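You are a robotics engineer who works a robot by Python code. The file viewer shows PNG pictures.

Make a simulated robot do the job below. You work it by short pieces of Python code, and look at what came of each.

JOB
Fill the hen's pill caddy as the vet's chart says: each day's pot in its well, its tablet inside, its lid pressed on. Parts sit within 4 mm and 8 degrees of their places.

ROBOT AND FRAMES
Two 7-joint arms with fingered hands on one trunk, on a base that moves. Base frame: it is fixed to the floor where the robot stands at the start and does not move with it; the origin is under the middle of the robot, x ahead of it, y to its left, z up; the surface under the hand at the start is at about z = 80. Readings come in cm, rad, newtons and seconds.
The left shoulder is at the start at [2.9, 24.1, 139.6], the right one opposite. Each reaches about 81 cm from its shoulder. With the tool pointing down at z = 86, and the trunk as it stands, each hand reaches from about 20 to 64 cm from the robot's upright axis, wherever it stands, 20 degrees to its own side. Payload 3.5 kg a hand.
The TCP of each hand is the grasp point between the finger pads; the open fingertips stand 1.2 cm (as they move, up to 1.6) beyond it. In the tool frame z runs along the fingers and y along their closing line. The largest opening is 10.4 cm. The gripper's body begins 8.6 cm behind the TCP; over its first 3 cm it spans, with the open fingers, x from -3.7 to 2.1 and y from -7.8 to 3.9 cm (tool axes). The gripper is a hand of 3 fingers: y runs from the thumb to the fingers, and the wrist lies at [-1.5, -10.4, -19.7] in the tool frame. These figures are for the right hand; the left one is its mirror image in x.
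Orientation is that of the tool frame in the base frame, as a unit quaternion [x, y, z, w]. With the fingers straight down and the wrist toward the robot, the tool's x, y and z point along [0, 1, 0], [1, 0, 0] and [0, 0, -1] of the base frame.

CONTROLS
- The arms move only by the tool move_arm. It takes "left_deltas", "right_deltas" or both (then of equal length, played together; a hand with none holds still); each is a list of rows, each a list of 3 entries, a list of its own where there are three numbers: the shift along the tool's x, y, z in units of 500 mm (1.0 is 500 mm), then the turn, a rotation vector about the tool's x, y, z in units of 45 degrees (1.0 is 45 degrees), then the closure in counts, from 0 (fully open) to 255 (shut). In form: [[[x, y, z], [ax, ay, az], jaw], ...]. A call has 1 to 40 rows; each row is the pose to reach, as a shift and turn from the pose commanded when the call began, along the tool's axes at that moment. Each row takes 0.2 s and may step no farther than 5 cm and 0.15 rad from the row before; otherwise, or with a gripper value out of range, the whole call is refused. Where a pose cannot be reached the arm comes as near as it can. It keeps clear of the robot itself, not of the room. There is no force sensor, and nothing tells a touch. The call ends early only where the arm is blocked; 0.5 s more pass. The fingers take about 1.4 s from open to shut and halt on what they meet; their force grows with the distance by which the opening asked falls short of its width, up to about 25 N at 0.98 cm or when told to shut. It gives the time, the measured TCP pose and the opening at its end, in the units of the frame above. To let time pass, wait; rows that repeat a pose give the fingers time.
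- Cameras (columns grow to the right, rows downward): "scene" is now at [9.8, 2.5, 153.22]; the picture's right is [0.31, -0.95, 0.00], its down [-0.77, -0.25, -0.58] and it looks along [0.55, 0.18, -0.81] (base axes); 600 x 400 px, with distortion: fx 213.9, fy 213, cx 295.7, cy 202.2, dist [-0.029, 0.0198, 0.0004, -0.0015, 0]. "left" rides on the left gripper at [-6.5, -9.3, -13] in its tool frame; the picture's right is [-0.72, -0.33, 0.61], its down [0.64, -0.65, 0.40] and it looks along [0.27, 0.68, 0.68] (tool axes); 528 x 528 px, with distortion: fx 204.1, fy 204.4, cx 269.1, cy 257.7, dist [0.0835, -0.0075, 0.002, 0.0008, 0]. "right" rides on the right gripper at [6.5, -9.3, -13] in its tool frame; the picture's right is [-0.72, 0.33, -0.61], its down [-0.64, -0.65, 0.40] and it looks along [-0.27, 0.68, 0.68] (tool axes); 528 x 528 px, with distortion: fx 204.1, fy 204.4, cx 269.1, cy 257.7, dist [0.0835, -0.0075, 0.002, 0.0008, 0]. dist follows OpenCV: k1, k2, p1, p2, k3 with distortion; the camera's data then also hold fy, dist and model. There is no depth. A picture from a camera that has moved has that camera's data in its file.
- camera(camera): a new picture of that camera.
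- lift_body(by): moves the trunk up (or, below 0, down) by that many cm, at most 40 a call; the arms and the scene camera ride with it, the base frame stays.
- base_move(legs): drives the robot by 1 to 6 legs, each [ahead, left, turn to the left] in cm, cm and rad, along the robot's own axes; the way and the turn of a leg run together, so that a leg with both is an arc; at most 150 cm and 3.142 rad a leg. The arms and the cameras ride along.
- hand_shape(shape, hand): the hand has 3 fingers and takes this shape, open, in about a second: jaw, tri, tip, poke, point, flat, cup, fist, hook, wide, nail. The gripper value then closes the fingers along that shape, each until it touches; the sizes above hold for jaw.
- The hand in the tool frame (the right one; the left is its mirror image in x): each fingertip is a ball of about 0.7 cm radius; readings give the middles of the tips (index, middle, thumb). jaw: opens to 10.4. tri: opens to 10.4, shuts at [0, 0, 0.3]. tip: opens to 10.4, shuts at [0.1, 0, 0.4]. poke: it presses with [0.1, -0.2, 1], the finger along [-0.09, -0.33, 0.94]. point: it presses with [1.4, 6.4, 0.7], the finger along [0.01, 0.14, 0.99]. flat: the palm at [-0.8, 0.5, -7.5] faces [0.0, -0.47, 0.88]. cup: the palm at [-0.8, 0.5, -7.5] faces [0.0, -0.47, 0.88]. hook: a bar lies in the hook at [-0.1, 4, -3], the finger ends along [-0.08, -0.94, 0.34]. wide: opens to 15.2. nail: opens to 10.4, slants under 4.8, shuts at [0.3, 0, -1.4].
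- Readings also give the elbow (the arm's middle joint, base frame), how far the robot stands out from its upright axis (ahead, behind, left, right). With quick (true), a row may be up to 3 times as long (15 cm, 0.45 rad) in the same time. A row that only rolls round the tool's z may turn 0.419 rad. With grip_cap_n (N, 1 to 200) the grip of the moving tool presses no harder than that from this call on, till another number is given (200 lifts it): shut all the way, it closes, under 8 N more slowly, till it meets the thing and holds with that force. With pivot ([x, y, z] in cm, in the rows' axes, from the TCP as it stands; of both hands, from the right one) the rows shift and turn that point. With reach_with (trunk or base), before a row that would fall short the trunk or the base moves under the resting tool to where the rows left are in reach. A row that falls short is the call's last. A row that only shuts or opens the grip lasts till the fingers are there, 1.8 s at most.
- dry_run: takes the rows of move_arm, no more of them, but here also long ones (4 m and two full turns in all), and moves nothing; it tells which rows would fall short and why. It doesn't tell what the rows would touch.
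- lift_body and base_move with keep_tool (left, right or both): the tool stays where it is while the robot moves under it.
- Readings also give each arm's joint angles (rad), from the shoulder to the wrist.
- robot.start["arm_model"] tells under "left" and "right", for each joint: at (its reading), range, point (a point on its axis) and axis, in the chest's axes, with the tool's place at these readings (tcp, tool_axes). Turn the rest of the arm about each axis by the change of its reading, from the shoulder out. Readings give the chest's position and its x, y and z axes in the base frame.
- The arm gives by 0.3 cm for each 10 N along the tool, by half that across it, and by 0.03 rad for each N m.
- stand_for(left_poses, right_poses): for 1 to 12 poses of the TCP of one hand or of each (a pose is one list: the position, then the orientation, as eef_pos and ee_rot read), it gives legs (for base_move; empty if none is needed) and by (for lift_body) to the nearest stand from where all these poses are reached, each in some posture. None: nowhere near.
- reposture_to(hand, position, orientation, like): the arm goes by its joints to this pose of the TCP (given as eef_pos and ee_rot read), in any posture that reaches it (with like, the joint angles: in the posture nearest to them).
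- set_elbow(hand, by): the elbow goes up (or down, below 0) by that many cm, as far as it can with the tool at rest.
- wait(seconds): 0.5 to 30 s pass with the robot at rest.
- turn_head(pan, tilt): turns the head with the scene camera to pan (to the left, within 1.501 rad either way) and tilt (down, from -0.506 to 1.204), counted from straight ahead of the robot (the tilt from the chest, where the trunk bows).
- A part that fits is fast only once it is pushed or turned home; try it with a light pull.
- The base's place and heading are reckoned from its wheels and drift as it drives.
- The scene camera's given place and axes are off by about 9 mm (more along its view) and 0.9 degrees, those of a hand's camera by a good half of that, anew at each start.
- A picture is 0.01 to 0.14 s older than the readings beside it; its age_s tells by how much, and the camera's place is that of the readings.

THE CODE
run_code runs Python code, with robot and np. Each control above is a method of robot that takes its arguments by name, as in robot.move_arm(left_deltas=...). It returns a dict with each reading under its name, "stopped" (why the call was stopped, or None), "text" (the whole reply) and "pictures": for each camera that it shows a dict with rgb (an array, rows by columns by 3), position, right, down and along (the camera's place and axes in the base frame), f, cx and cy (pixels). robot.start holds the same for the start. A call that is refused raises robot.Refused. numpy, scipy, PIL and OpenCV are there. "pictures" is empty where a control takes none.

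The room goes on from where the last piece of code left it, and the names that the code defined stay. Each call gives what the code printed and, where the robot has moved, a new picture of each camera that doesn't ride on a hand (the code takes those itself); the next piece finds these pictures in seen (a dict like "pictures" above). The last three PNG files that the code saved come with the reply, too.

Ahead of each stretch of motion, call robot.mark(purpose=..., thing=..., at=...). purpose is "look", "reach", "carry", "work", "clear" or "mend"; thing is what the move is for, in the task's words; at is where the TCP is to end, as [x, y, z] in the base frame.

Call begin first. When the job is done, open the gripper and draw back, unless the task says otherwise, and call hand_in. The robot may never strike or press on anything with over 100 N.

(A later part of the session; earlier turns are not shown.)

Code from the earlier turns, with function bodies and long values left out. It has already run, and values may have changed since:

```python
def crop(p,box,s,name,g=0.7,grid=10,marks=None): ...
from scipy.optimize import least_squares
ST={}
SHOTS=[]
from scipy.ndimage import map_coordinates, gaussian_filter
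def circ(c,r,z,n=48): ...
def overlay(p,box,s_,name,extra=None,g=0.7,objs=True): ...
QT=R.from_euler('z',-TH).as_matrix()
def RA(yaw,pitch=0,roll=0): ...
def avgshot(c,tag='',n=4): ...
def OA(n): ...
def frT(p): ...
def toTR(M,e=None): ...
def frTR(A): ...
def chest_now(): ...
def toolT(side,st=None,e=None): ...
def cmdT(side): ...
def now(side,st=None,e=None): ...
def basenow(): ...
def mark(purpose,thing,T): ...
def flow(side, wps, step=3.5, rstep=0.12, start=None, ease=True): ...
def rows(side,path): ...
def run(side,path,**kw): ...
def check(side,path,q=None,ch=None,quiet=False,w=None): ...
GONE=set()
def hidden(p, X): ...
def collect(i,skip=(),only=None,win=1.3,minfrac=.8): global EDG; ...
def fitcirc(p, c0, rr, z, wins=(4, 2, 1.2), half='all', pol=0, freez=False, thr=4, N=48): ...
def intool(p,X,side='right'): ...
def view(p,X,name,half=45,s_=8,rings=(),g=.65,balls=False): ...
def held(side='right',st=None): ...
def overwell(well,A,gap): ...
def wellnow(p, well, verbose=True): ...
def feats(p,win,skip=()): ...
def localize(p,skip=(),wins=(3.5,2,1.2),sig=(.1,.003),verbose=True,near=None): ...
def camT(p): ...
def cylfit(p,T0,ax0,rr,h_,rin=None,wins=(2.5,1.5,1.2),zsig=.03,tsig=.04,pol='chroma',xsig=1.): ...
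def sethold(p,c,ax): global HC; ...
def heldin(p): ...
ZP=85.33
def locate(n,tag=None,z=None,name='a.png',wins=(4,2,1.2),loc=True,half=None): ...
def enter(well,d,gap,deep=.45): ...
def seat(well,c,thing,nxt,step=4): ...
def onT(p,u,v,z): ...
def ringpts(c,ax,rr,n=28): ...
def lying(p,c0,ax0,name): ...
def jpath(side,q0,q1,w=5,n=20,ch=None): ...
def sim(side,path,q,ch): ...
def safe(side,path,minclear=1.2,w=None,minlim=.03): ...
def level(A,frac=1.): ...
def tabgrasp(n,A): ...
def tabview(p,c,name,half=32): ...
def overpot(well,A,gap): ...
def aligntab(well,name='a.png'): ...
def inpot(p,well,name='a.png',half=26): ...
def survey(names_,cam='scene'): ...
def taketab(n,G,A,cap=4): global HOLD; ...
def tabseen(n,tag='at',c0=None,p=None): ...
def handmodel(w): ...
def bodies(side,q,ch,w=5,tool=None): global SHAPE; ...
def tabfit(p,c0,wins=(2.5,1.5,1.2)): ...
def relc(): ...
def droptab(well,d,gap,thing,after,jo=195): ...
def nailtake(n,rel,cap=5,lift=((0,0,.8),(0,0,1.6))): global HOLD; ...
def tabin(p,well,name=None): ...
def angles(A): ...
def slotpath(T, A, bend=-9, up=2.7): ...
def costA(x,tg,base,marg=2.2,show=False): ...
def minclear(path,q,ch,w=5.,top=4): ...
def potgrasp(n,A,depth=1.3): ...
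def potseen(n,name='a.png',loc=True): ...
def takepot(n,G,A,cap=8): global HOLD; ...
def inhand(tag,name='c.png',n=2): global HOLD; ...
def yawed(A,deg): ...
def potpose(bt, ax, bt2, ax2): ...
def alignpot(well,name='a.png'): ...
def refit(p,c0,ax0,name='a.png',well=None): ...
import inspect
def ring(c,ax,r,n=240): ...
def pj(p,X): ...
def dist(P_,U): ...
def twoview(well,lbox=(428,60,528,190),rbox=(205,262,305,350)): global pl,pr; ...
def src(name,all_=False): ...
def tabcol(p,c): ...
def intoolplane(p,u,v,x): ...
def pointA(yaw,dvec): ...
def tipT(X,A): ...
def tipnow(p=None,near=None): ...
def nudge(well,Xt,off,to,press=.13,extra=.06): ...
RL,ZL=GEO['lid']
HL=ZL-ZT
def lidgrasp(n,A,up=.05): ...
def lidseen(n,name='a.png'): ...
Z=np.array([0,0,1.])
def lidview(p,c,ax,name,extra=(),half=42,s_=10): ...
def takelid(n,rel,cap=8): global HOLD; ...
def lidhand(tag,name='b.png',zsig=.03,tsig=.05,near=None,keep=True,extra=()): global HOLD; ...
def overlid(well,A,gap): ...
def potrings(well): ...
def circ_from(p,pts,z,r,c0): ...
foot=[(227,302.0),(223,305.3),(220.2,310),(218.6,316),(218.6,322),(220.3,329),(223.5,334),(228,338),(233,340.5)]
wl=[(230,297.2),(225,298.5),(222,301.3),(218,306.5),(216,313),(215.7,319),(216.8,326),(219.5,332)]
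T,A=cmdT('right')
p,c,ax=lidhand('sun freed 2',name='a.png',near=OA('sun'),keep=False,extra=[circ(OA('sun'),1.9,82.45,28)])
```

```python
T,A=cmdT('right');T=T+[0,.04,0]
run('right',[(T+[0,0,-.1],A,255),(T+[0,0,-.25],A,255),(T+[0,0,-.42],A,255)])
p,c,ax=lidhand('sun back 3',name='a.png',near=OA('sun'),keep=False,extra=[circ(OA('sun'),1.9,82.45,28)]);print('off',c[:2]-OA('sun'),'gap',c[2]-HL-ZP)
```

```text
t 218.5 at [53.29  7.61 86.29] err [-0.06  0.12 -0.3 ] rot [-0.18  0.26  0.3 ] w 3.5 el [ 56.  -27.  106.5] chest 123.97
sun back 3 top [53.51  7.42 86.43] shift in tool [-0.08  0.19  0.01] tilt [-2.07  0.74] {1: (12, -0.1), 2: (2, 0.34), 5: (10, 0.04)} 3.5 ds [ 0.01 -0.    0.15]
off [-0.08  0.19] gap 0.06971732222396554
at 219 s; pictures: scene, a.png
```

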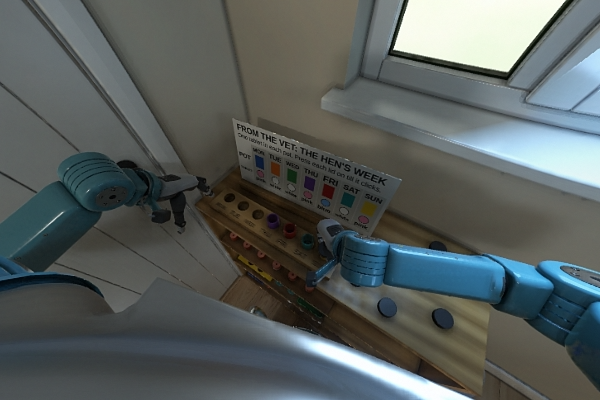

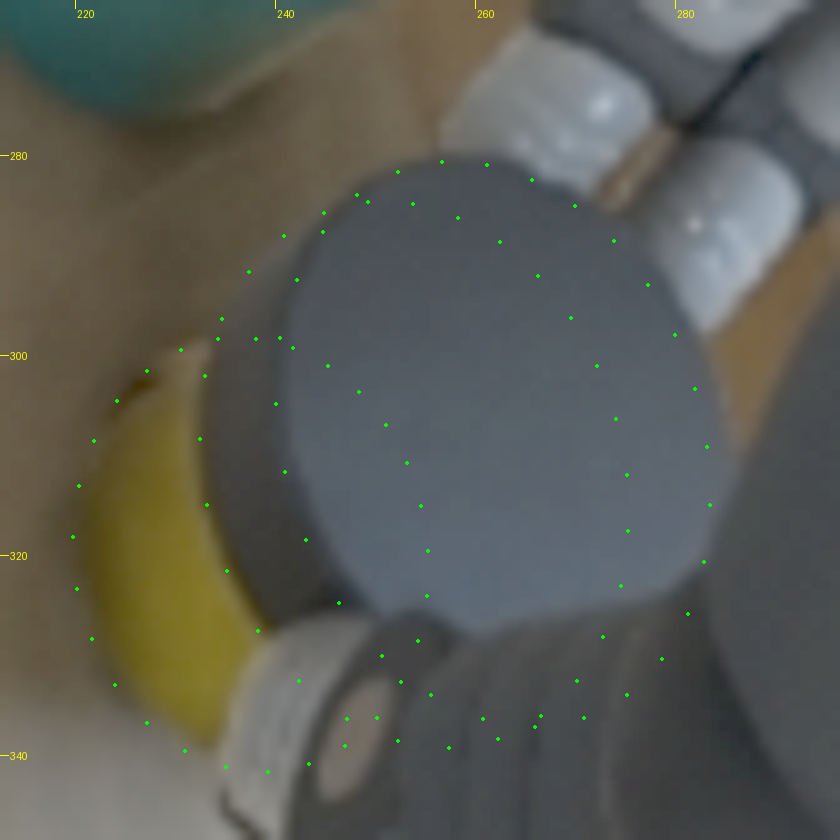

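```python
T,A=cmdT('right');T=T+[.06,-.1,-.95]
run('right',[(T+[-.04,.07,.6],A,255),(T+[0,0,.2],A,255),(T,A,255)])
up1=T+[.8,-2.5,5.5];mark('clear','SUN lid',up1)
path=[(T+[0,0,.1],A,118),(T+[0,0,.1],A,118)]+flow('right',[(T+[0,0,2],A,112),(up1,A,108)],step=2.6,start=(T+[0,0,.1],A,118));safe('right',path);run('right',path)
def lidon(well,name='a.png',p=None,zs=.15):
    p=p or avgshot('right',well+' lid on',4);n='p_'+well;GONE.add(n);localize(p,skip=[n],near=OA(well),verbose=False)
    c,ax,info=cylfit(p,np.r_[OA(n),85.6],Z,RL,HL,None,wins=(4,2,1.2),pol=1,zsig=zs,tsig=.03,xsig=.1)
    print(well,'lid',c,'off pot',c[:2]-OA(n),'off well',c[:2]-OA(well),'tilt',np.degrees(ax[:2]),info)
    lidview(p,np.r_[OA(n),85.6],Z,name,extra=[circ(OA(well),1.88,82.45,28)],half=36,s_=12);return p,c
p,c=lidon('sun')
ps=avgshot('scene','sun lid',6);crop(ps,(260,200,350,275),10,'b.png',g=.5)
```

```text
t 219.6 at [53.4   7.65 85.49] err [-0.01  0.25 -0.15] rot [-0.18  0.26  0.19] w 3.54 el [ 55.5 -27.4 106.2] chest 123.98
6 rows; [('tip-foot', (5.1, 0)), ('middle-foot', (5.3, 0)), ('middle-chart', (5.9, 0)), ('tip-chart', (6.6, 5))] lim 0.29 (4, 5) ikerr 0.0 self 6.6 q [ 1.12  0.44 -1.56  2.23  0.39 -1.48  1.22] el [ 57.  -29.7 108.8]
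t 222.2 at [54.17  5.03 90.95] err [-0.04  0.14 -0.19] rot [-0.18  0.26  0.3 ] w 5.94 el [ 57.  -29.7 108.6] chest 123.83
sun lid [53.57  7.2  85.57] off pot [-0.06  0.09] off well [-0.02 -0.03] tilt [ 3.33 -2.03] {1: (24, -0.0), 2: (15, -0.38), 5: (16, 0.29)}
at 222 s; pictures: scene, a.png, b.png
```

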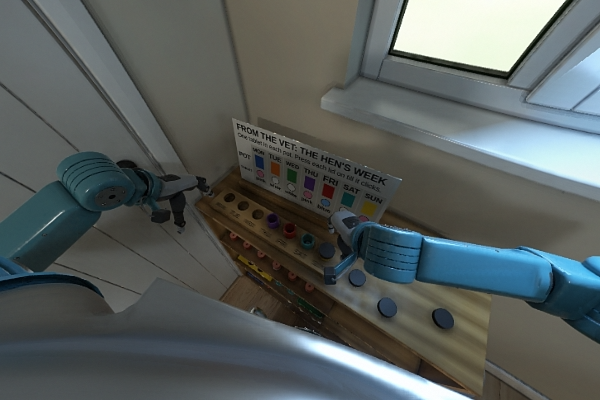

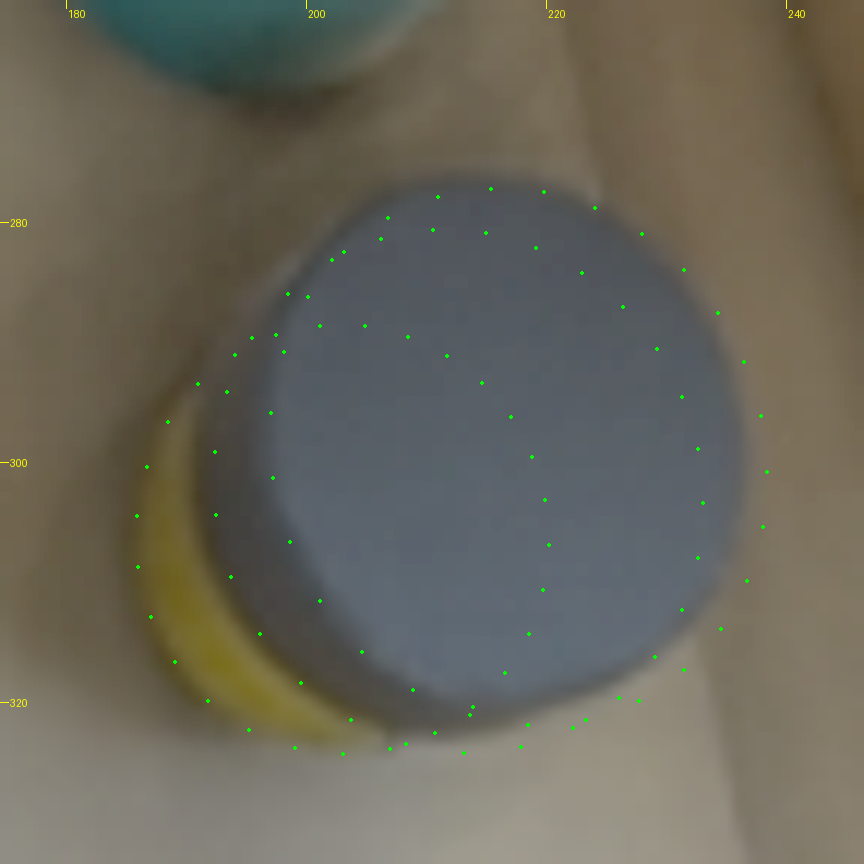

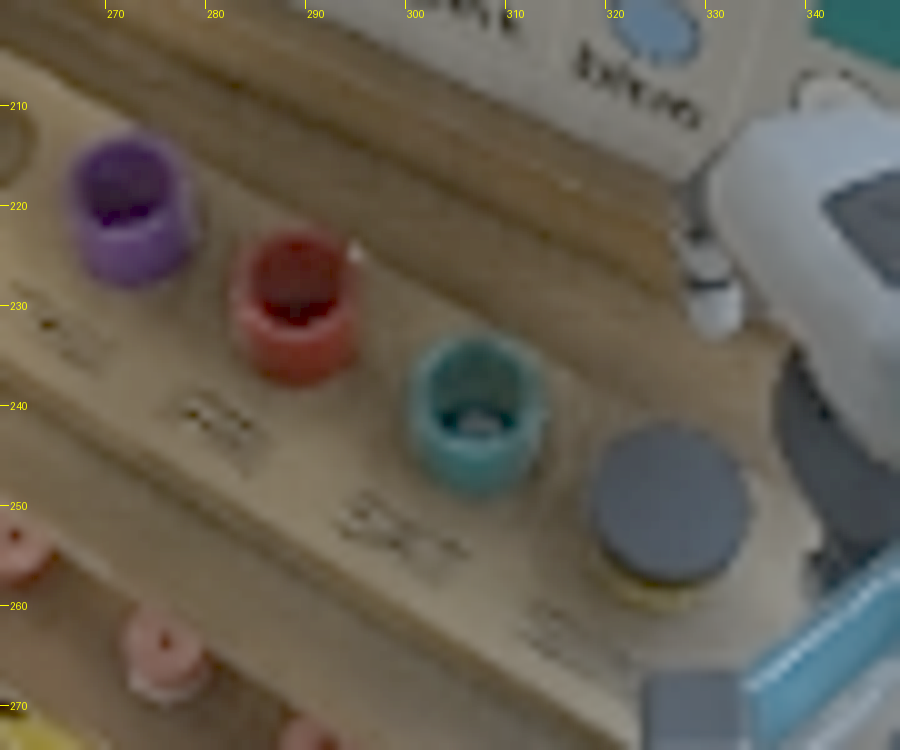

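```python
LIDS={'sun':c}
def golid(n,yaw,thing,via):
    A=RA(yaw,-1.4,-1.5);G=lidgrasp(n,A);mark('reach',thing,G);e_=np.array([0,.22,-.12])
    path=flow('right',[(v,A,108) for v in via]+[(G+[-1.0,-.3,4.2]-e_,A,108),(G+[0,0,1.6]-e_,A,108)],step=4.4);safe('right',path);run('right',path)
    return lidseen(n)
p,c,rel=golid('lidF',55,'lid for the SAT pot',[(60,-8,88.5)])
```

```text
9 rows; [('middle-wall', (1.5, 8)), ('tip-wall', (2.5, 8)), ('middle-chart', (2.7, 2)), ('palm-wall', (2.7, 8))] lim 0.2 (4, 1) ikerr 0.0 self 6.6 q [ 1.31  1.08 -1.81  1.7   1.21 -0.38  0.08] el [ 52.4 -46.6 117.1]
t 224.4 at [ 73.41 -18.87  82.76] err [ 0.02  0.02 -0.24] rot [-0.14 -0.12 -0.01] w 5.94 el [ 52.4 -46.1 117.1] chest 123.8
lidF seen [ 73.51 -18.76  81.19] {1: (13, -0.26), 2: (15, -0.26), 5: (6, 0.48)} map [ 73.52 -18.76] in tool [-0.06  0.02  1.69] ds [-0.03  0.06  0.04]
at 224 s; pictures: scene, a.png
```

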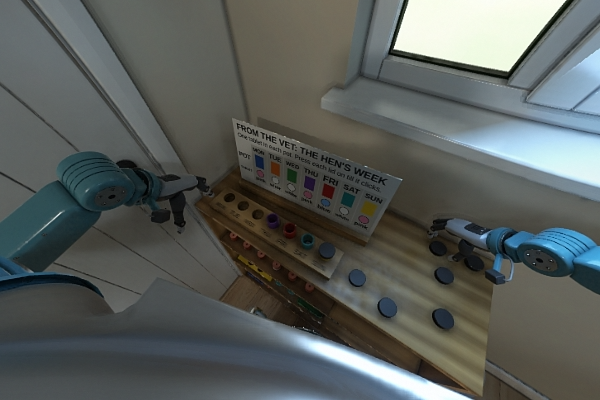

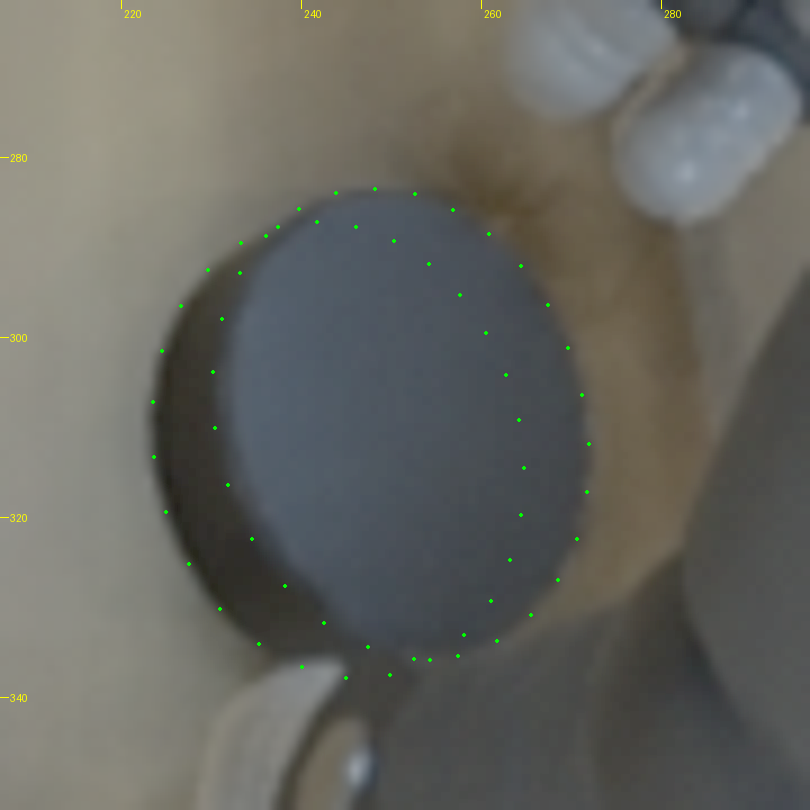

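```python
LREL=np.array([-.15,-.15,.10])
def lidfit(p,c0,ax0,wins=(3,1.8,1.2)):
    # silhouettes only, height and level held: lid middle
    return cylfit(p,c0,ax0,RL,HL,None,wins=wins,pol=1,zsig=.01,tsig=.01)
def rimfit(p,well,lc,lax):
    o,M=camT(p);c=OA('p_'+well).copy();out=[]
    from scipy.ndimage import spline_filter
    if 'sp' not in p: p['sp']=[spline_filter(p['g'][...,k].astype(float),3) for k in range(3)]
    for win in(2.5,1.5):
        t=np.arange(60)*np.pi/30;rad=np.c_[np.cos(t),np.sin(t),0*t];Xs=[];rs=[]
        for rr in(1.43,1.79):
            X=np.r_[c,ZP]+rr*rad;d=X-o;ok=~hidden(p,X@QT)
            for dz in(0,HL*.5,HL):
                Y=o+d*((lc[2]-dz-o[2])/d[:,2])[:,None];ok&=np.linalg.norm(Y[:,:2]-lc[:2],axis=1)>RL+.2
            uv=pj(p,X);nr=pj(p,X+.05*rad)-uv;sc=np.linalg.norm(nr,axis=1);nr/=sc[:,None];ts=np.arange(-win-.5,win+.51,.1);Q=uv[:,None]+ts[None,:,None]*nr[:,None]
            I=np.stack([map_coordinates(p['sp'][k],[Q[...,1],Q[...,0]],order=3,mode='nearest',prefilter=False) for k in range(3)],-1).sum(-1);g=(I[:,10:]-I[:,:-10])*(1 if rr<1.5 else -1);k=g.argmax(1);tt=ts[5:-5]
            ok&=(k>0)&(k<len(tt)-1)&(g.max(1)>8);Xs.append((X+rad*(tt[k]/sc*.05)[:,None])[ok]);rs.append(np.full(ok.sum(),rr))
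        n_=[len(x) for x in Xs];Xs=np.concatenate(Xs)[:,:2];rs=np.concatenate(rs)
        if len(rs)<6: return OA('p_'+well),n_,None
        c0=OA('p_'+well);so=least_squares(lambda x:np.r_[np.linalg.norm(Xs-x,axis=1)-rs,(x-c0)*.3],c,loss='cauchy',f_scale=.04);c=so.x
    return c,n_,round(float(np.median(np.abs(so.fun[:-2]))),3)
def lidover(well,name='a.png'):
    p=avgshot('right','lid over '+well,5);localize(p,skip=['p_'+well],near=OA(well),verbose=False);c0,ax0=heldin(p);c,ax,info=lidfit(p,c0,ax0);A=cmdT('right')[1]
    pc_,n_,r_=rimfit(p,well,c,ax);sethold(p,c,ax);ft=np.array(ST['right_fingertips']);so=least_squares(lambda x:np.linalg.norm(ft[:,:2]-x[:2],axis=1)-x[2]+[0,0,.05],[0,0,2.7])
    print('lid',c,info,'shift',A.T@(c-c0),'in tool',relc(),'by fingers',so.x,'tilt',np.degrees(ax[:2]),'| pot',pc_,n_,r_,'map',OA('p_'+well),'ds',p['ds'][:3]);d=pc_-c[:2];gap=c[2]-HL-ZP;print('corr',d,'gap',round(gap,2))
    lidview(p,c,ax,name,extra=[circ(pc_,1.79,ZP,28),circ(pc_,1.43,ZP,28)],half=46,s_=9);return d,gap,c,p
def carrylid(well,yaw,via,gap=1.9,e_=(0,.28,-.15)):
    A2=RA(yaw,-1.4,-1.5);T,A=cmdT('right');T2=overlid(well,A2,gap)-np.array(e_);mark('carry','lid onto the %s pot'%well.upper(),T2-[0,0,gap+.8])
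    path=flow('right',[(T+[-.1,0,1.5],A,255)]+[(v,A2 if k else A,255) for k,v in enumerate(via)]+[(T2+[0,-1.5,.5],A2,255),(T2,A2,255)],step=3.8);safe('right',path,w=3.7);run('right',path);return lidover(well)
pc=takelid('lidF',rel)
d,gap,c,p=carrylid('sat',45,[(67,-14,85.8),(57.5,-4,88.5),(54,5,89.2)])
```

```text
t 227.0 at [ 73.68 -18.54  81.24] err [ 0.21  0.16 -0.17] rot [-0.25 -0.08 -0.15] w 3.61 el [ 53.1 -45.5 116.2] chest 123.8
[[0.78, 2.18, 0.41], [-1.03, 2.17, 0.32], [-0.01, -2.93, 0.3]]
closed [ 73.47 -18.82  81.19] {1: (12, -0.06), 2: (13, -0.33), 5: (6, 0.34)} in tool [-0.11 -0.31  0.13] ds [-0.04 -0.03  0.08]
13 rows; [('middle-wall', (2.1, 0)), ('palm-wall', (3.0, 0)), ('middle-chart', (3.2, 6)), ('tip-wall', (3.4, 0))] lim 0.2 (4, 6) ikerr 0.0 self 6.5 q [ 1.09  0.17 -1.58  1.93  0.36 -1.45  1.21] el [ 55.8 -21.7 106.9]
t 230.1 at [53.42 13.14 88.33] err [-0.07  0.03 -0.22] rot [-0.23  0.15  0.08] w 3.46 el [ 55.8 -21.4 106.8] chest 123.85
lid [53.61 12.68 88.18] {1: (11, 0.38), 2: (4, -0.1), 5: (10, 0.13)} shift [-0.28  0.01  0.01] in tool [-0.39 -0.3   0.14] by fingers [-0.46 -0.31  2.71] tilt [0.8  0.24] | pot [53.35 12.96] [11, 1] 0.06 map [53.35 13.09] ds [ 0.04  0.04 -0.04]
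corr [-0.26  0.28] gap 1.82
at 230 s; pictures: scene, a.png
```

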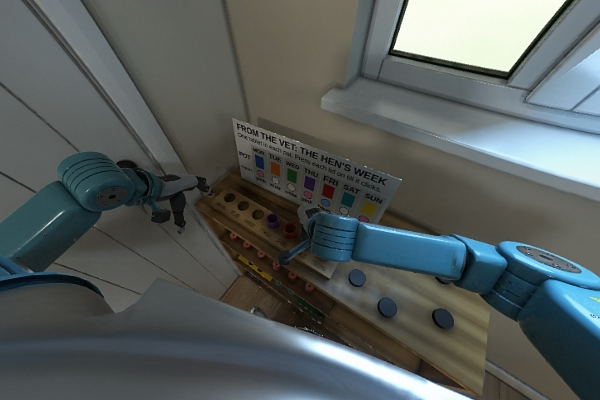

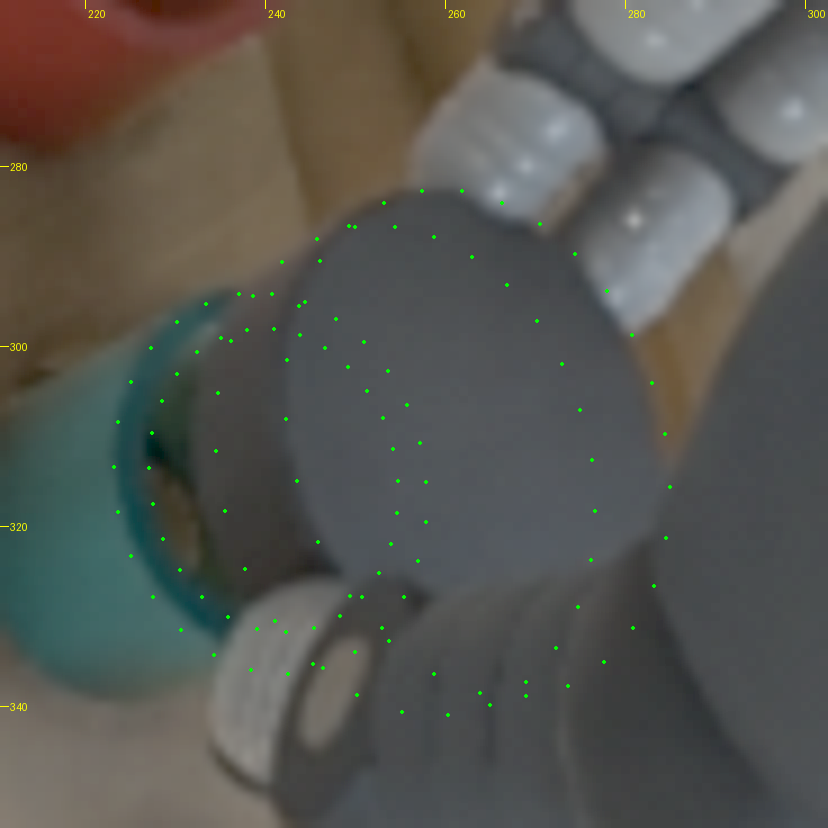

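```python
print(pc['st']['right_fingertips'],ST['right_fingertips'])
crop(pc,(215,265,300,355),9,'b.png',g=.5);crop(p,(215,265,300,355),9,'c.png',g=.5)
psun=[q_ for q_ in SHOTS if q_.get('tag')=='lid over sun'][-1];crop(psun,(215,265,300,355),9,'a.png',g=.5)
```

```text
[[0.78, 2.18, 0.41], [-1.03, 2.17, 0.32], [-0.01, -2.93, 0.3]] [[0.6, 2.19, 0.42], [-1.1, 2.33, 0.39], [-0.01, -2.93, 0.3]]
at 230 s; pictures: b.png, c.png, a.png
```

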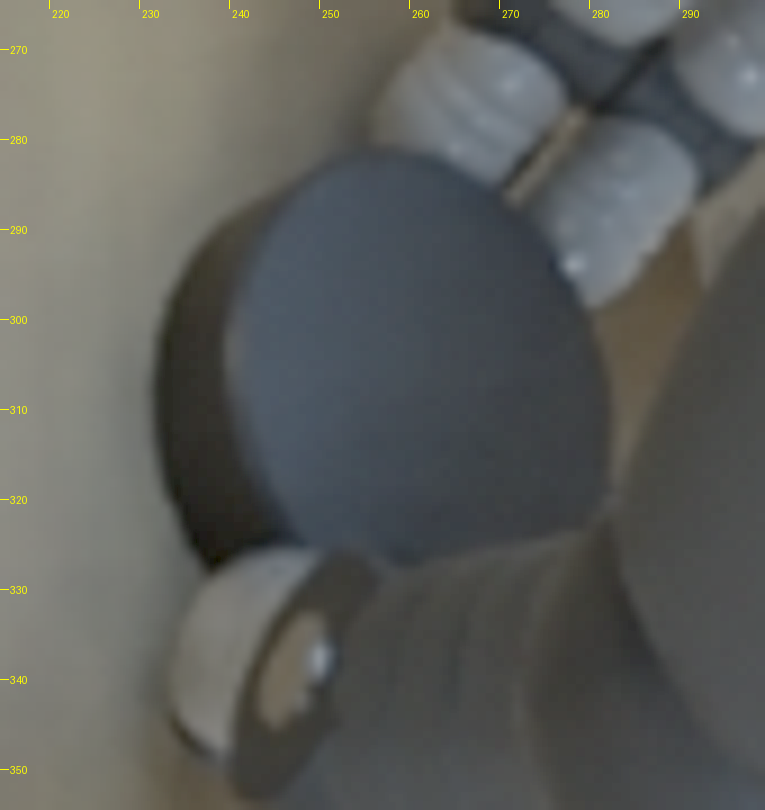

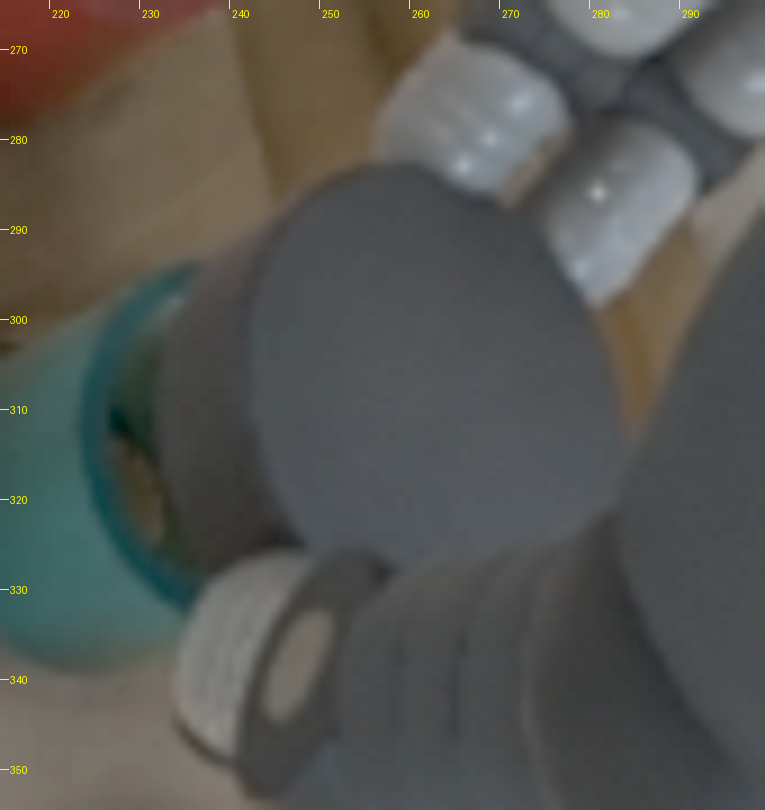

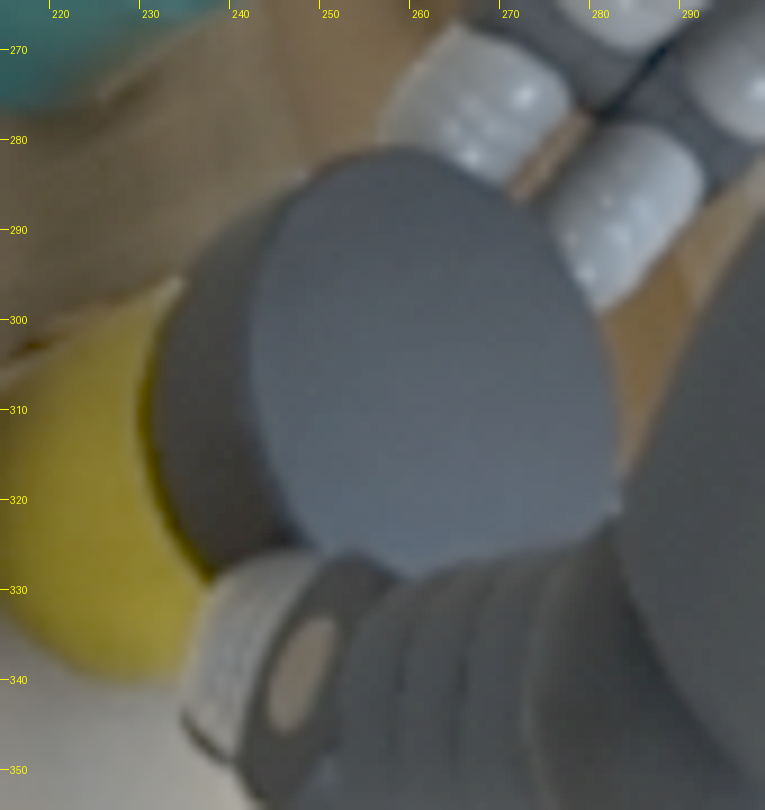

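```python
s_=inspect.getsource(cylfit).replace('def cylfit(','def cylsil(').replace("np.where(f_>.15,5,0)","np.zeros(48,int)").replace("3 if h_>2 else 0","3").replace("np.arange(48)*np.pi/24","np.arange(48)*np.pi/24")
exec(s_)
def lidfit(p,c0,ax0,wins=(2.5,1.6,1.2)): return cylsil(p,c0,ax0,RL,HL,None,wins=wins,pol=0,zsig=.01,tsig=.003)
def rimfit(p,well,lc,lax):
    o,M=camT(p);c=OA('p_'+well).copy();c0=c.copy()
    t=np.arange(60)*np.pi/30;rad=np.c_[np.cos(t),np.sin(t),0*t];rs=np.arange(1.15,2.08,.03)
    X=np.r_[c,ZP]+1.6*rad;d=X-o;ok=~hidden(p,X@QT)
    for dz in(0,HL*.5,HL):
        Y=o+d*((lc[2]-dz-o[2])/d[:,2])[:,None];ok&=np.linalg.norm(Y[:,:2]-lc[:2],axis=1)>RL+.42
    if ok.sum()<5: return c0,int(ok.sum()),None
    def sc(c):
        tot=0
        for rr in(1.44,1.80):
            I=[np.stack([map_coordinates(p['sp'][k],pj(p,np.r_[c,ZP]+(rr+e)*rad[ok])[:,::-1].T,order=3,prefilter=False) for k in range(3)],1) for e in(-.06,.06)]
            tot+=np.sqrt(np.linalg.norm(I[1]-I[0],axis=1)).mean()
        return tot
    g=np.arange(-.24,.241,.02);S_=np.array([[sc(c0+[x,y]) for y in g] for x in g]);w=np.exp((S_-S_.max())/(.012*S_.max()))*np.exp(-(g[:,None]**2+g[None]**2)/2/.1**2)
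    m=np.array([(w.sum(1)*g).sum(),(w.sum(0)*g).sum()])/w.sum();sd=np.sqrt(np.array([(w.sum(1)*(g-m[0])**2).sum(),(w.sum(0)*(g-m[1])**2).sum()])/w.sum())
    return c0+m,int(ok.sum()),sd
c0,ax0,_=lidfit(pc,np.r_[73.47,-18.82,ZL],Z);print('closed',c0,_);sethold(pc,c0,ax0);print(relc())
d,gap,c,p=lidover('sat')
```

```text
closed [ 73.45 -18.86  81.19] {1: (12, -0.39), 2: (13, -0.11), 3: (10, 0.22)}
[-0.12 -0.35  0.13]
lid [53.41 12.69 88.18] {1: (11, -0.43), 2: (10, -0.32), 3: (10, 0.85)} shift [-0.13 -0.08  0.  ] in tool [-0.25 -0.43  0.13] by fingers [-0.46 -0.31  2.71] tilt [0.26 0.13] | pot [53.38 13.07] 14 [0.01 0.03] map [53.35 13.09] ds [ 0.04  0.04 -0.04]
corr [-0.02  0.39] gap 1.82
at 230 s; pictures: a.png
```

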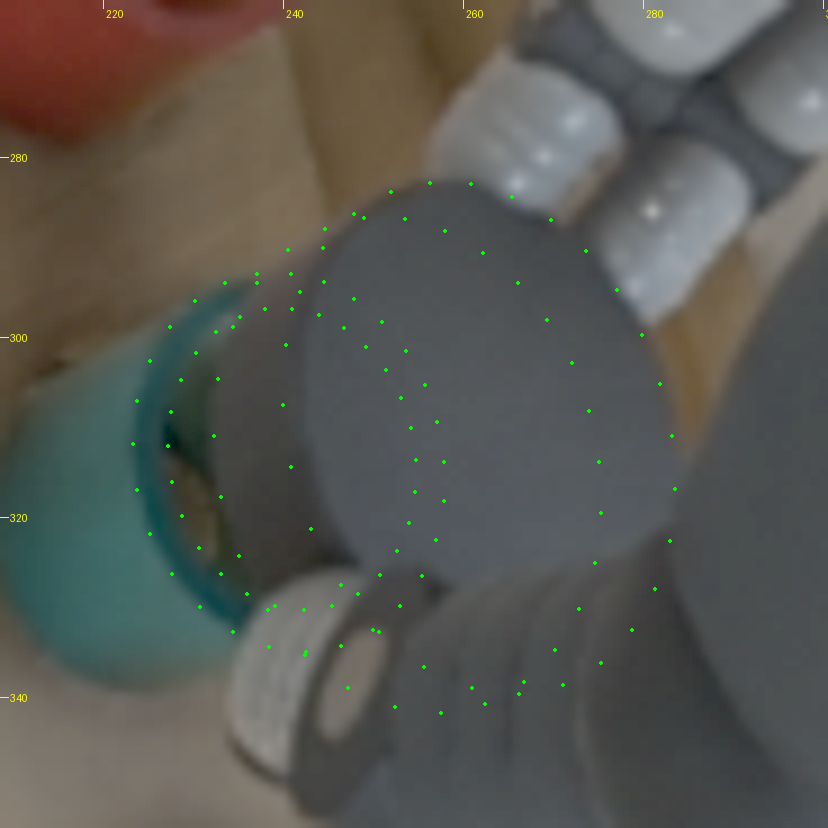

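```python
def lidstate(tag,well,name='a.png'):
    p=avgshot('right',tag,3);localize(p,skip=['p_'+well],near=OA(well),verbose=False);c0,ax0=heldin(p);A=cmdT('right')[1]
    c,ax,info=lidfit(p,c0,ax0);print(tag,'top by hold',c0,'shift',A.T@(c-c0),'off',c[:2]-OA('p_'+well),'gap',round(c0[2]-HL-ZP,2),ST['right_gripper_width'],'ds',p['ds'][:3])
    lidview(p,c0,ax0,name,extra=potrings(well));return p,c0
def lidenter(well,d,gap,deep=.35):
    T,A=cmdT('right');T1=T+[d[0],d[1],-gap]
    path=flow('right',[(T1+[0,0,.35],A,255)],step=.8,ease=False)+[(T1+[0,0,.08],A,255),(T1+[0,0,-.1],A,255),(T1+[0,0,-deep],A,255)]
    run('right',path);return lidstate('lid at '+well,well)
p,c=lidenter('sat',np.array([-.04,.33]),gap)
```

```text
t 231.6 at [53.48 13.66 86.42] err [0.03 0.22 0.05] rot [-0.08  0.21  0.09] w 3.49 el [ 54.9 -21.4 106.1] chest 123.86
lid at sat top by hold [53.44 13.13 86.2 ] shift [-0.13  0.13  0.01] off [0.28 0.05] gap -0.16 3.49 ds [0.08 0.   0.03]
at 232 s; pictures: scene, a.png
```

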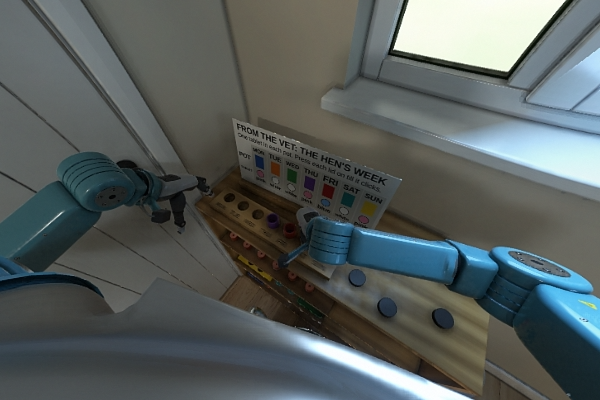

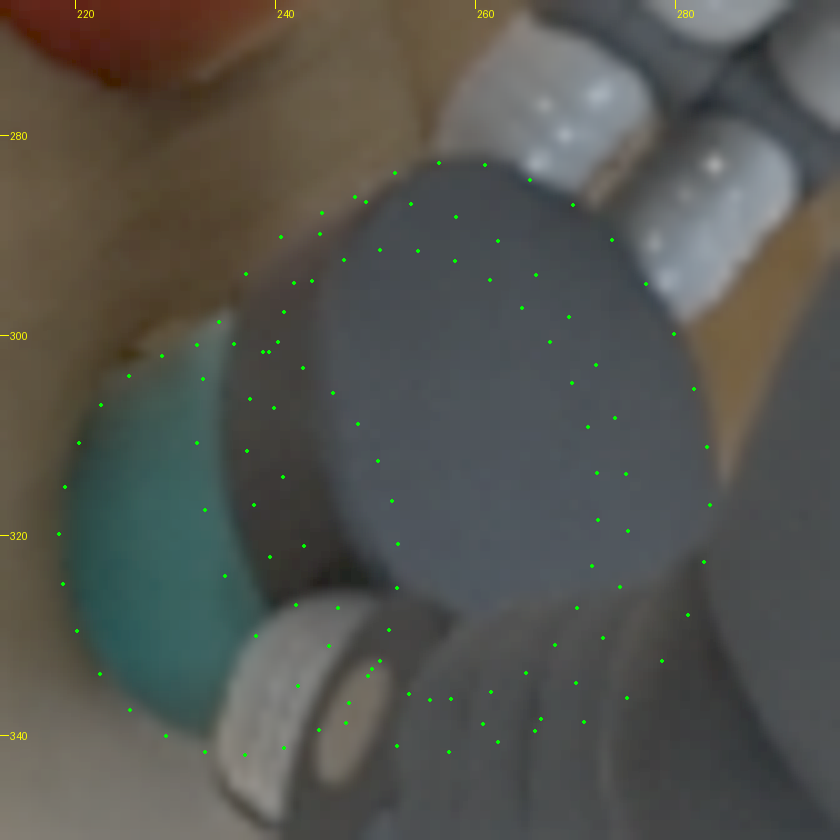

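```python
T,A=cmdT('right');mark('work','press the lid onto the SAT pot',T+[-.15,0,-.9])
run('right',[(T+[-.03,0,.18],A,255),(T+[-.16,0,.18],A,255),(T+[-.16,0,0],A,255),(T+[-.14,0,-.15],A,255)])
p,c=lidstate('sat 2','sat')
```

```text
t 232.9 at [53.33 13.71 86.24] err [0.03 0.27 0.02] rot [-0.08  0.21  0.09] w 3.49 el [ 54.9 -21.4 105.8] chest 123.86
sat 2 top by hold [53.33 13.11 86.12] shift [-0.15  0.2   0.01] off [0.23 0.06] gap -0.24 3.49 ds [ 0.08 -0.14  0.01]
at 233 s; pictures: scene, a.png
```

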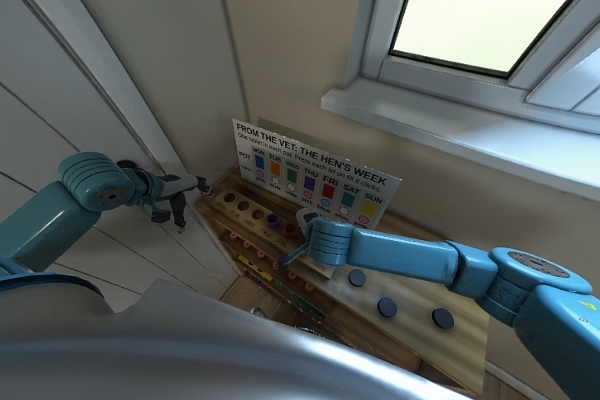

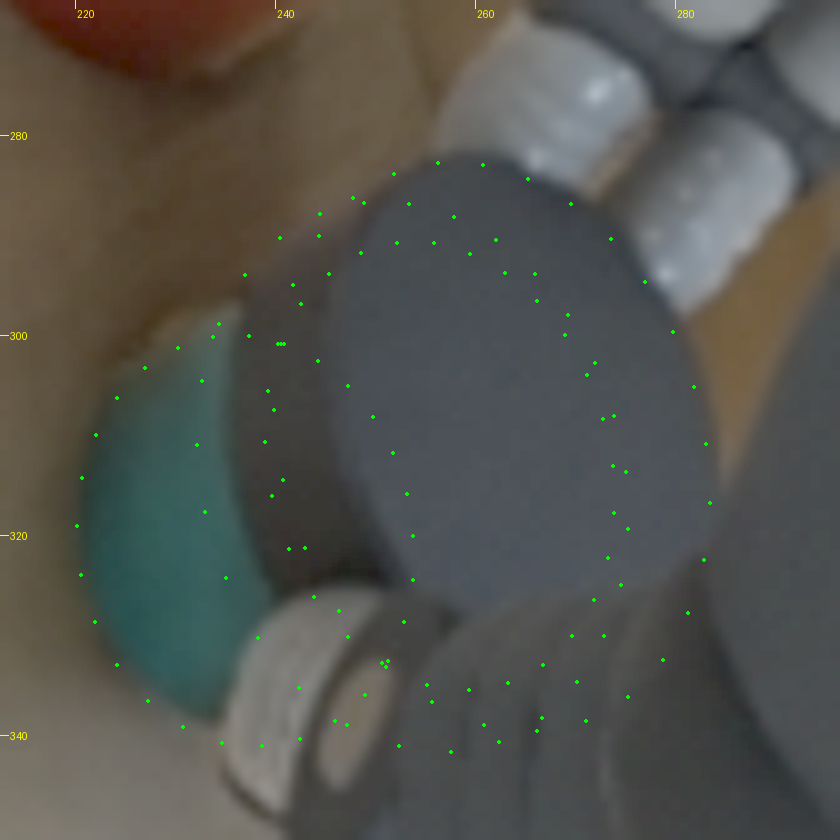

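```python
T,A=cmdT('right');mark('mend','lid onto the SAT pot',T+[0,0,1.2])
run('right',[(T+[0,0,.4],A,255),(T+[0,0,.9],A,255),(T+[0,0,1.35],A,255)])
p=avgshot('right','sat lid freed',6);localize(p,skip=['p_sat'],near=OA('sat'),verbose=False);c0,ax0=heldin(p)
lidview(p,c0,ax0,'a.png',extra=[circ(OA('p_sat'),1.79,ZP,28),circ(OA('p_sat'),1.79,82.45,28)]);crop(p,(215,265,300,355),9,'b.png',g=.5);print(c0,p['ds'],ST['right_fingertips'])
pl=avgshot('left','sat lid freed',6);localize(pl,skip=['p_sat'],near=OA('sat'),verbose=False)
overlay(pl,(458,50,528,150),9,'c.png',objs=False,g=.5,extra=np.concatenate([ringpts(c0,ax0,RL),ringpts(c0-HL*ax0,ax0,RL),circ(OA('p_sat'),1.79,ZP,28),circ(OA('p_sat'),1.79,82.45,28)])@QT)
```

```text
t 233.9 at [53.34 13.57 87.27] err [ 0.03  0.14 -0.3 ] rot [-0.18  0.26  0.08] w 3.46 el [ 55.1 -21.5 106. ] chest 123.85
[53.24 13.02 87.15] [ 0.02 -0.07 -0.08 -0.    0.   -0.  ] [[0.6, 2.19, 0.42], [-1.1, 2.33, 0.39], [-0.01, -2.92, 0.24]]
at 234 s; pictures: scene, a.png, b.png, c.png
```

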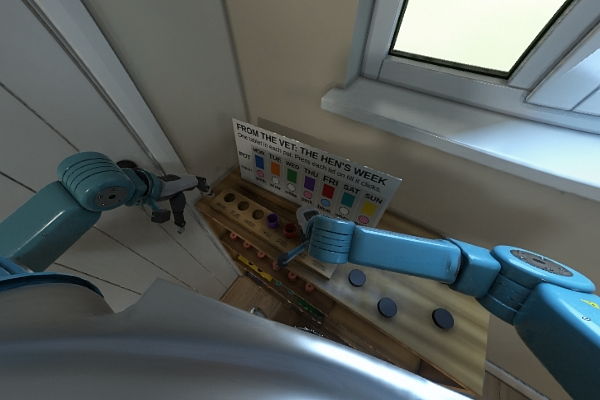

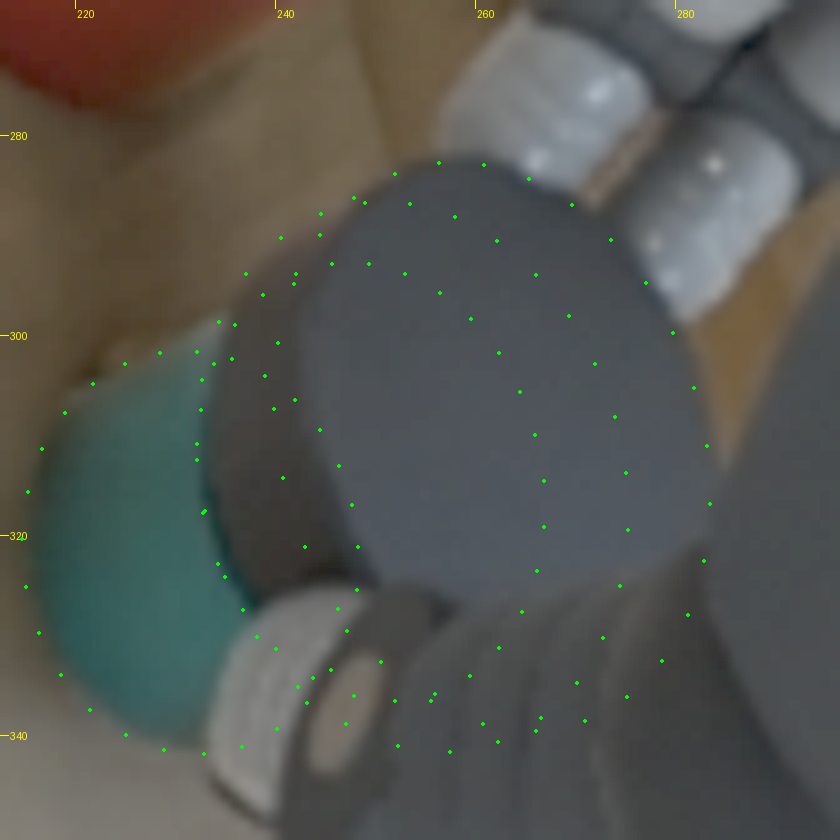

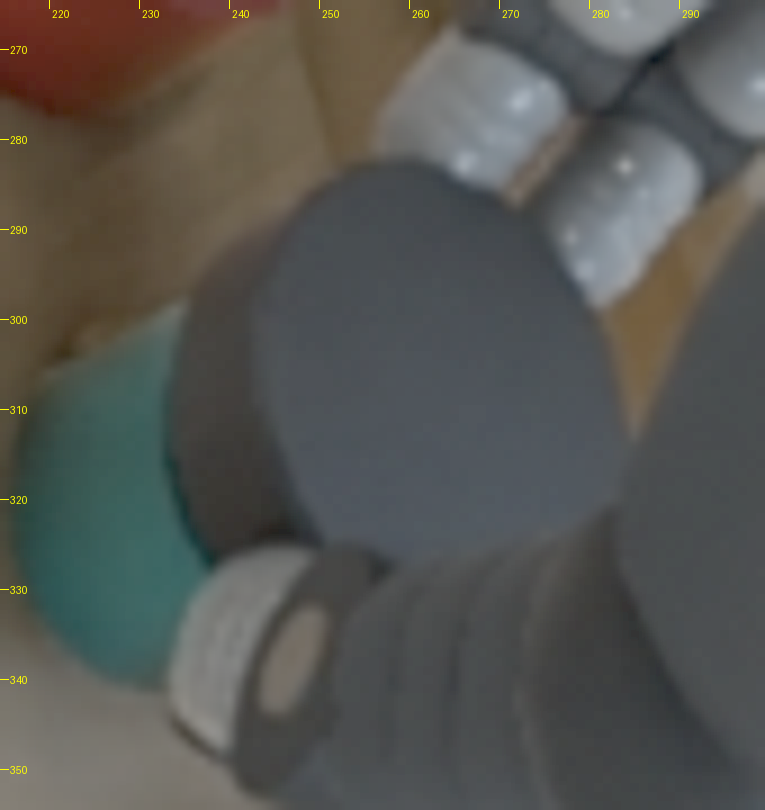

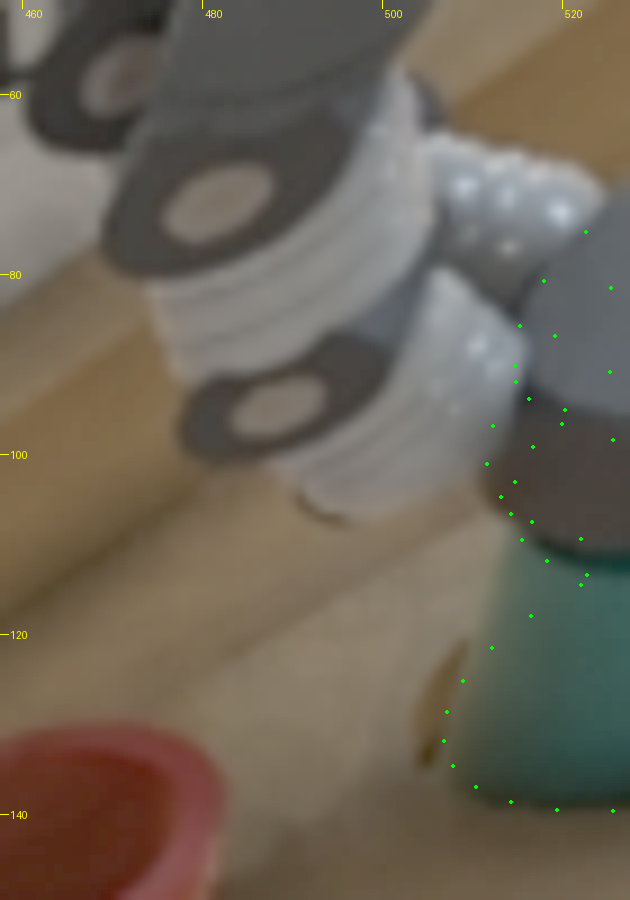

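```python
mark('work','press the lid onto the SAT pot',cmdT('right')[0]+[0,0,-1.8])
p,c=lidenter('sat',np.array([-.05,.0]),.82,deep=.3)
```

```text
t 235.0 at [53.37 13.57 86.42] err [ 0.11  0.14 -0.03] rot [-0.18  0.26  0.08] w 3.46 el [ 55.1 -21.4 105.4] chest 123.85
lid at sat top by hold [53.19 13.11 86.08] shift [-0.06  0.12  0.  ] off [-0.03  0.06] gap -0.29 3.46 ds [ 0.07 -0.06  0.01]
at 235 s; pictures: scene, a.png
```

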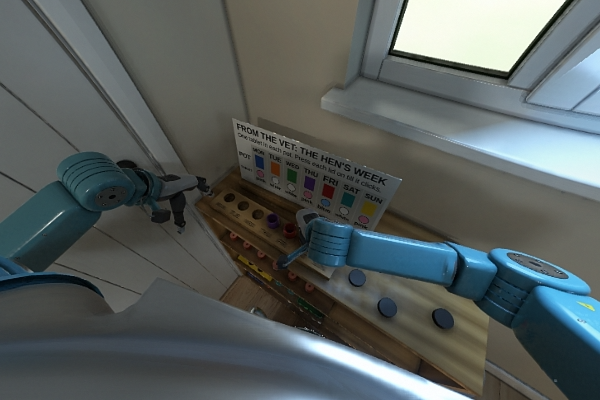

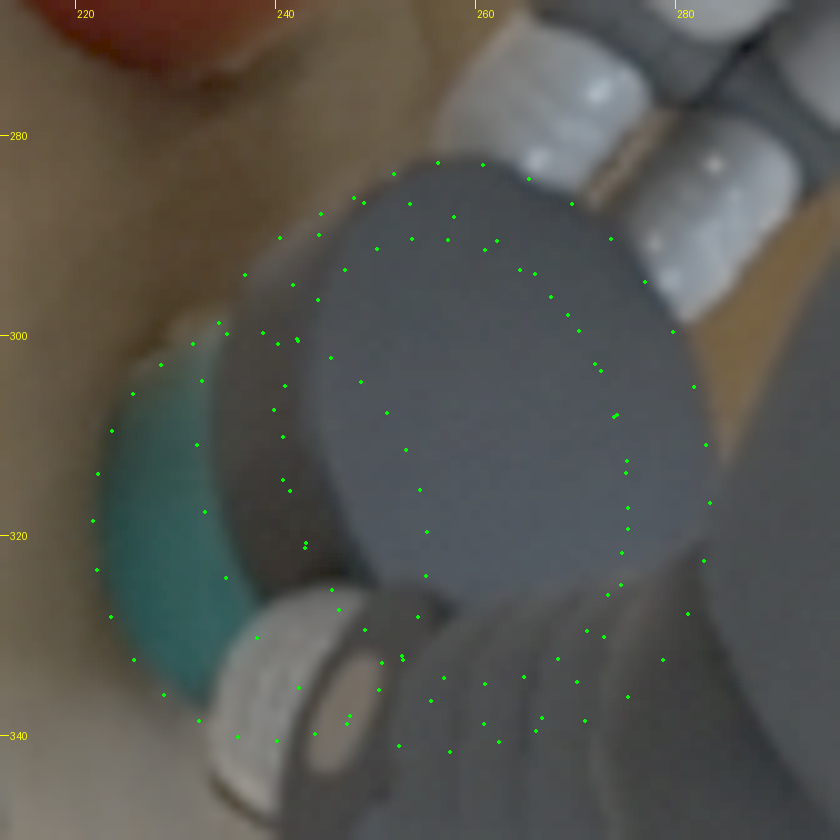

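```python
T,A=cmdT('right')
run('right',[(T+[.02,0,-.2],A,255),(T+[.04,0,-.45],A,255),(T+[.05,0,-.7],A,255)])
p,c=lidstate('sat 4','sat')
```

```text
t 236.2 at [53.23 13.55 85.69] err [-0.07  0.11 -0.06] rot [-0.13  0.1   0.08] w 3.46 el [ 54.8 -21.5 105.4] chest 123.86
sat 4 top by hold [53.23 13.14 85.54] shift [-0.1   0.15  0.01] off [0.06 0.08] gap -0.82 3.46 ds [ 0.12 -0.04  0.03]
at 236 s; pictures: scene, a.png
```

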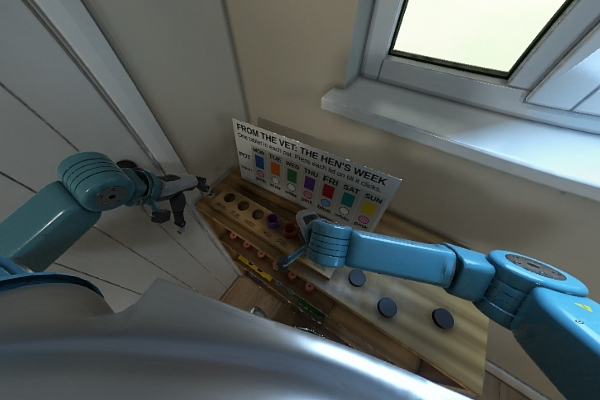

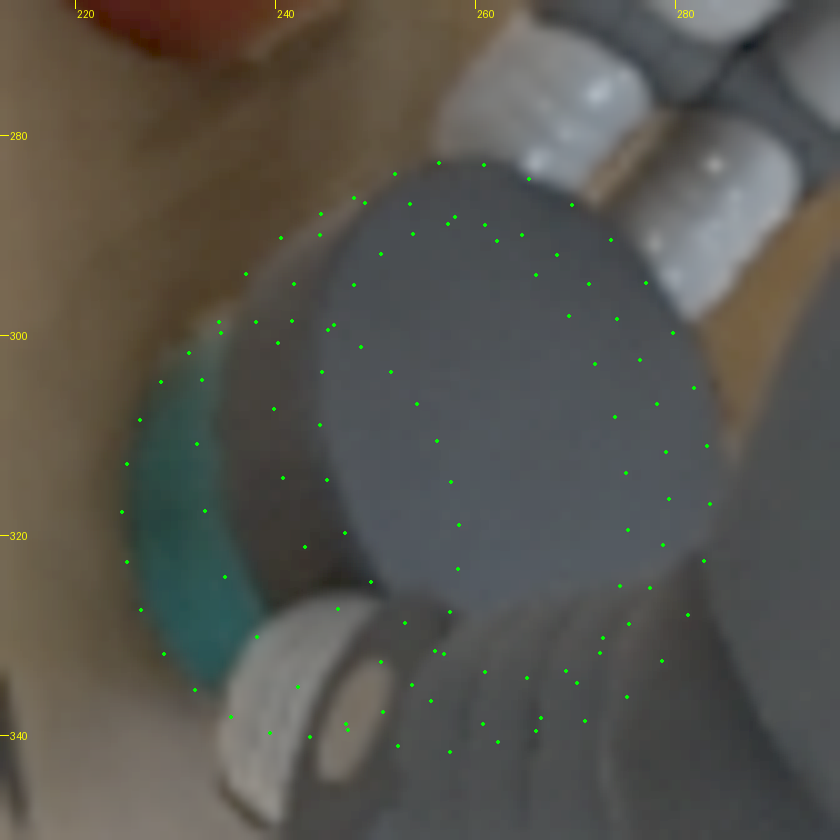

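```python
T,A=cmdT('right')
run('right',[(T+[0,0,-.2],A,255),(T+[0,0,-.5],A,255),(T+[0,0,-.8],A,255)],grip_cap_n=14)
p,c=lidstate('sat 5','sat');print(ST['right_fingertips'])
```

```text
t 237.0 at [53.38 13.72 85.28] err [0.07 0.29 0.33] rot [ 0.28 -0.1   0.2 ] w 3.44 el [ 54.7 -21.5 105.6] chest 123.83
sat 5 top by hold [53.31 13.23 85.23] shift [-0.17  0.21  0.01] off [0.23 0.17] gap -1.13 3.44 ds [ 0.02 -0.03  0.03]
[[0.6, 2.0, 0.39], [-1.04, 2.27, 0.4], [-0.08, -2.93, 0.29]]
at 237 s; pictures: scene, a.png
```

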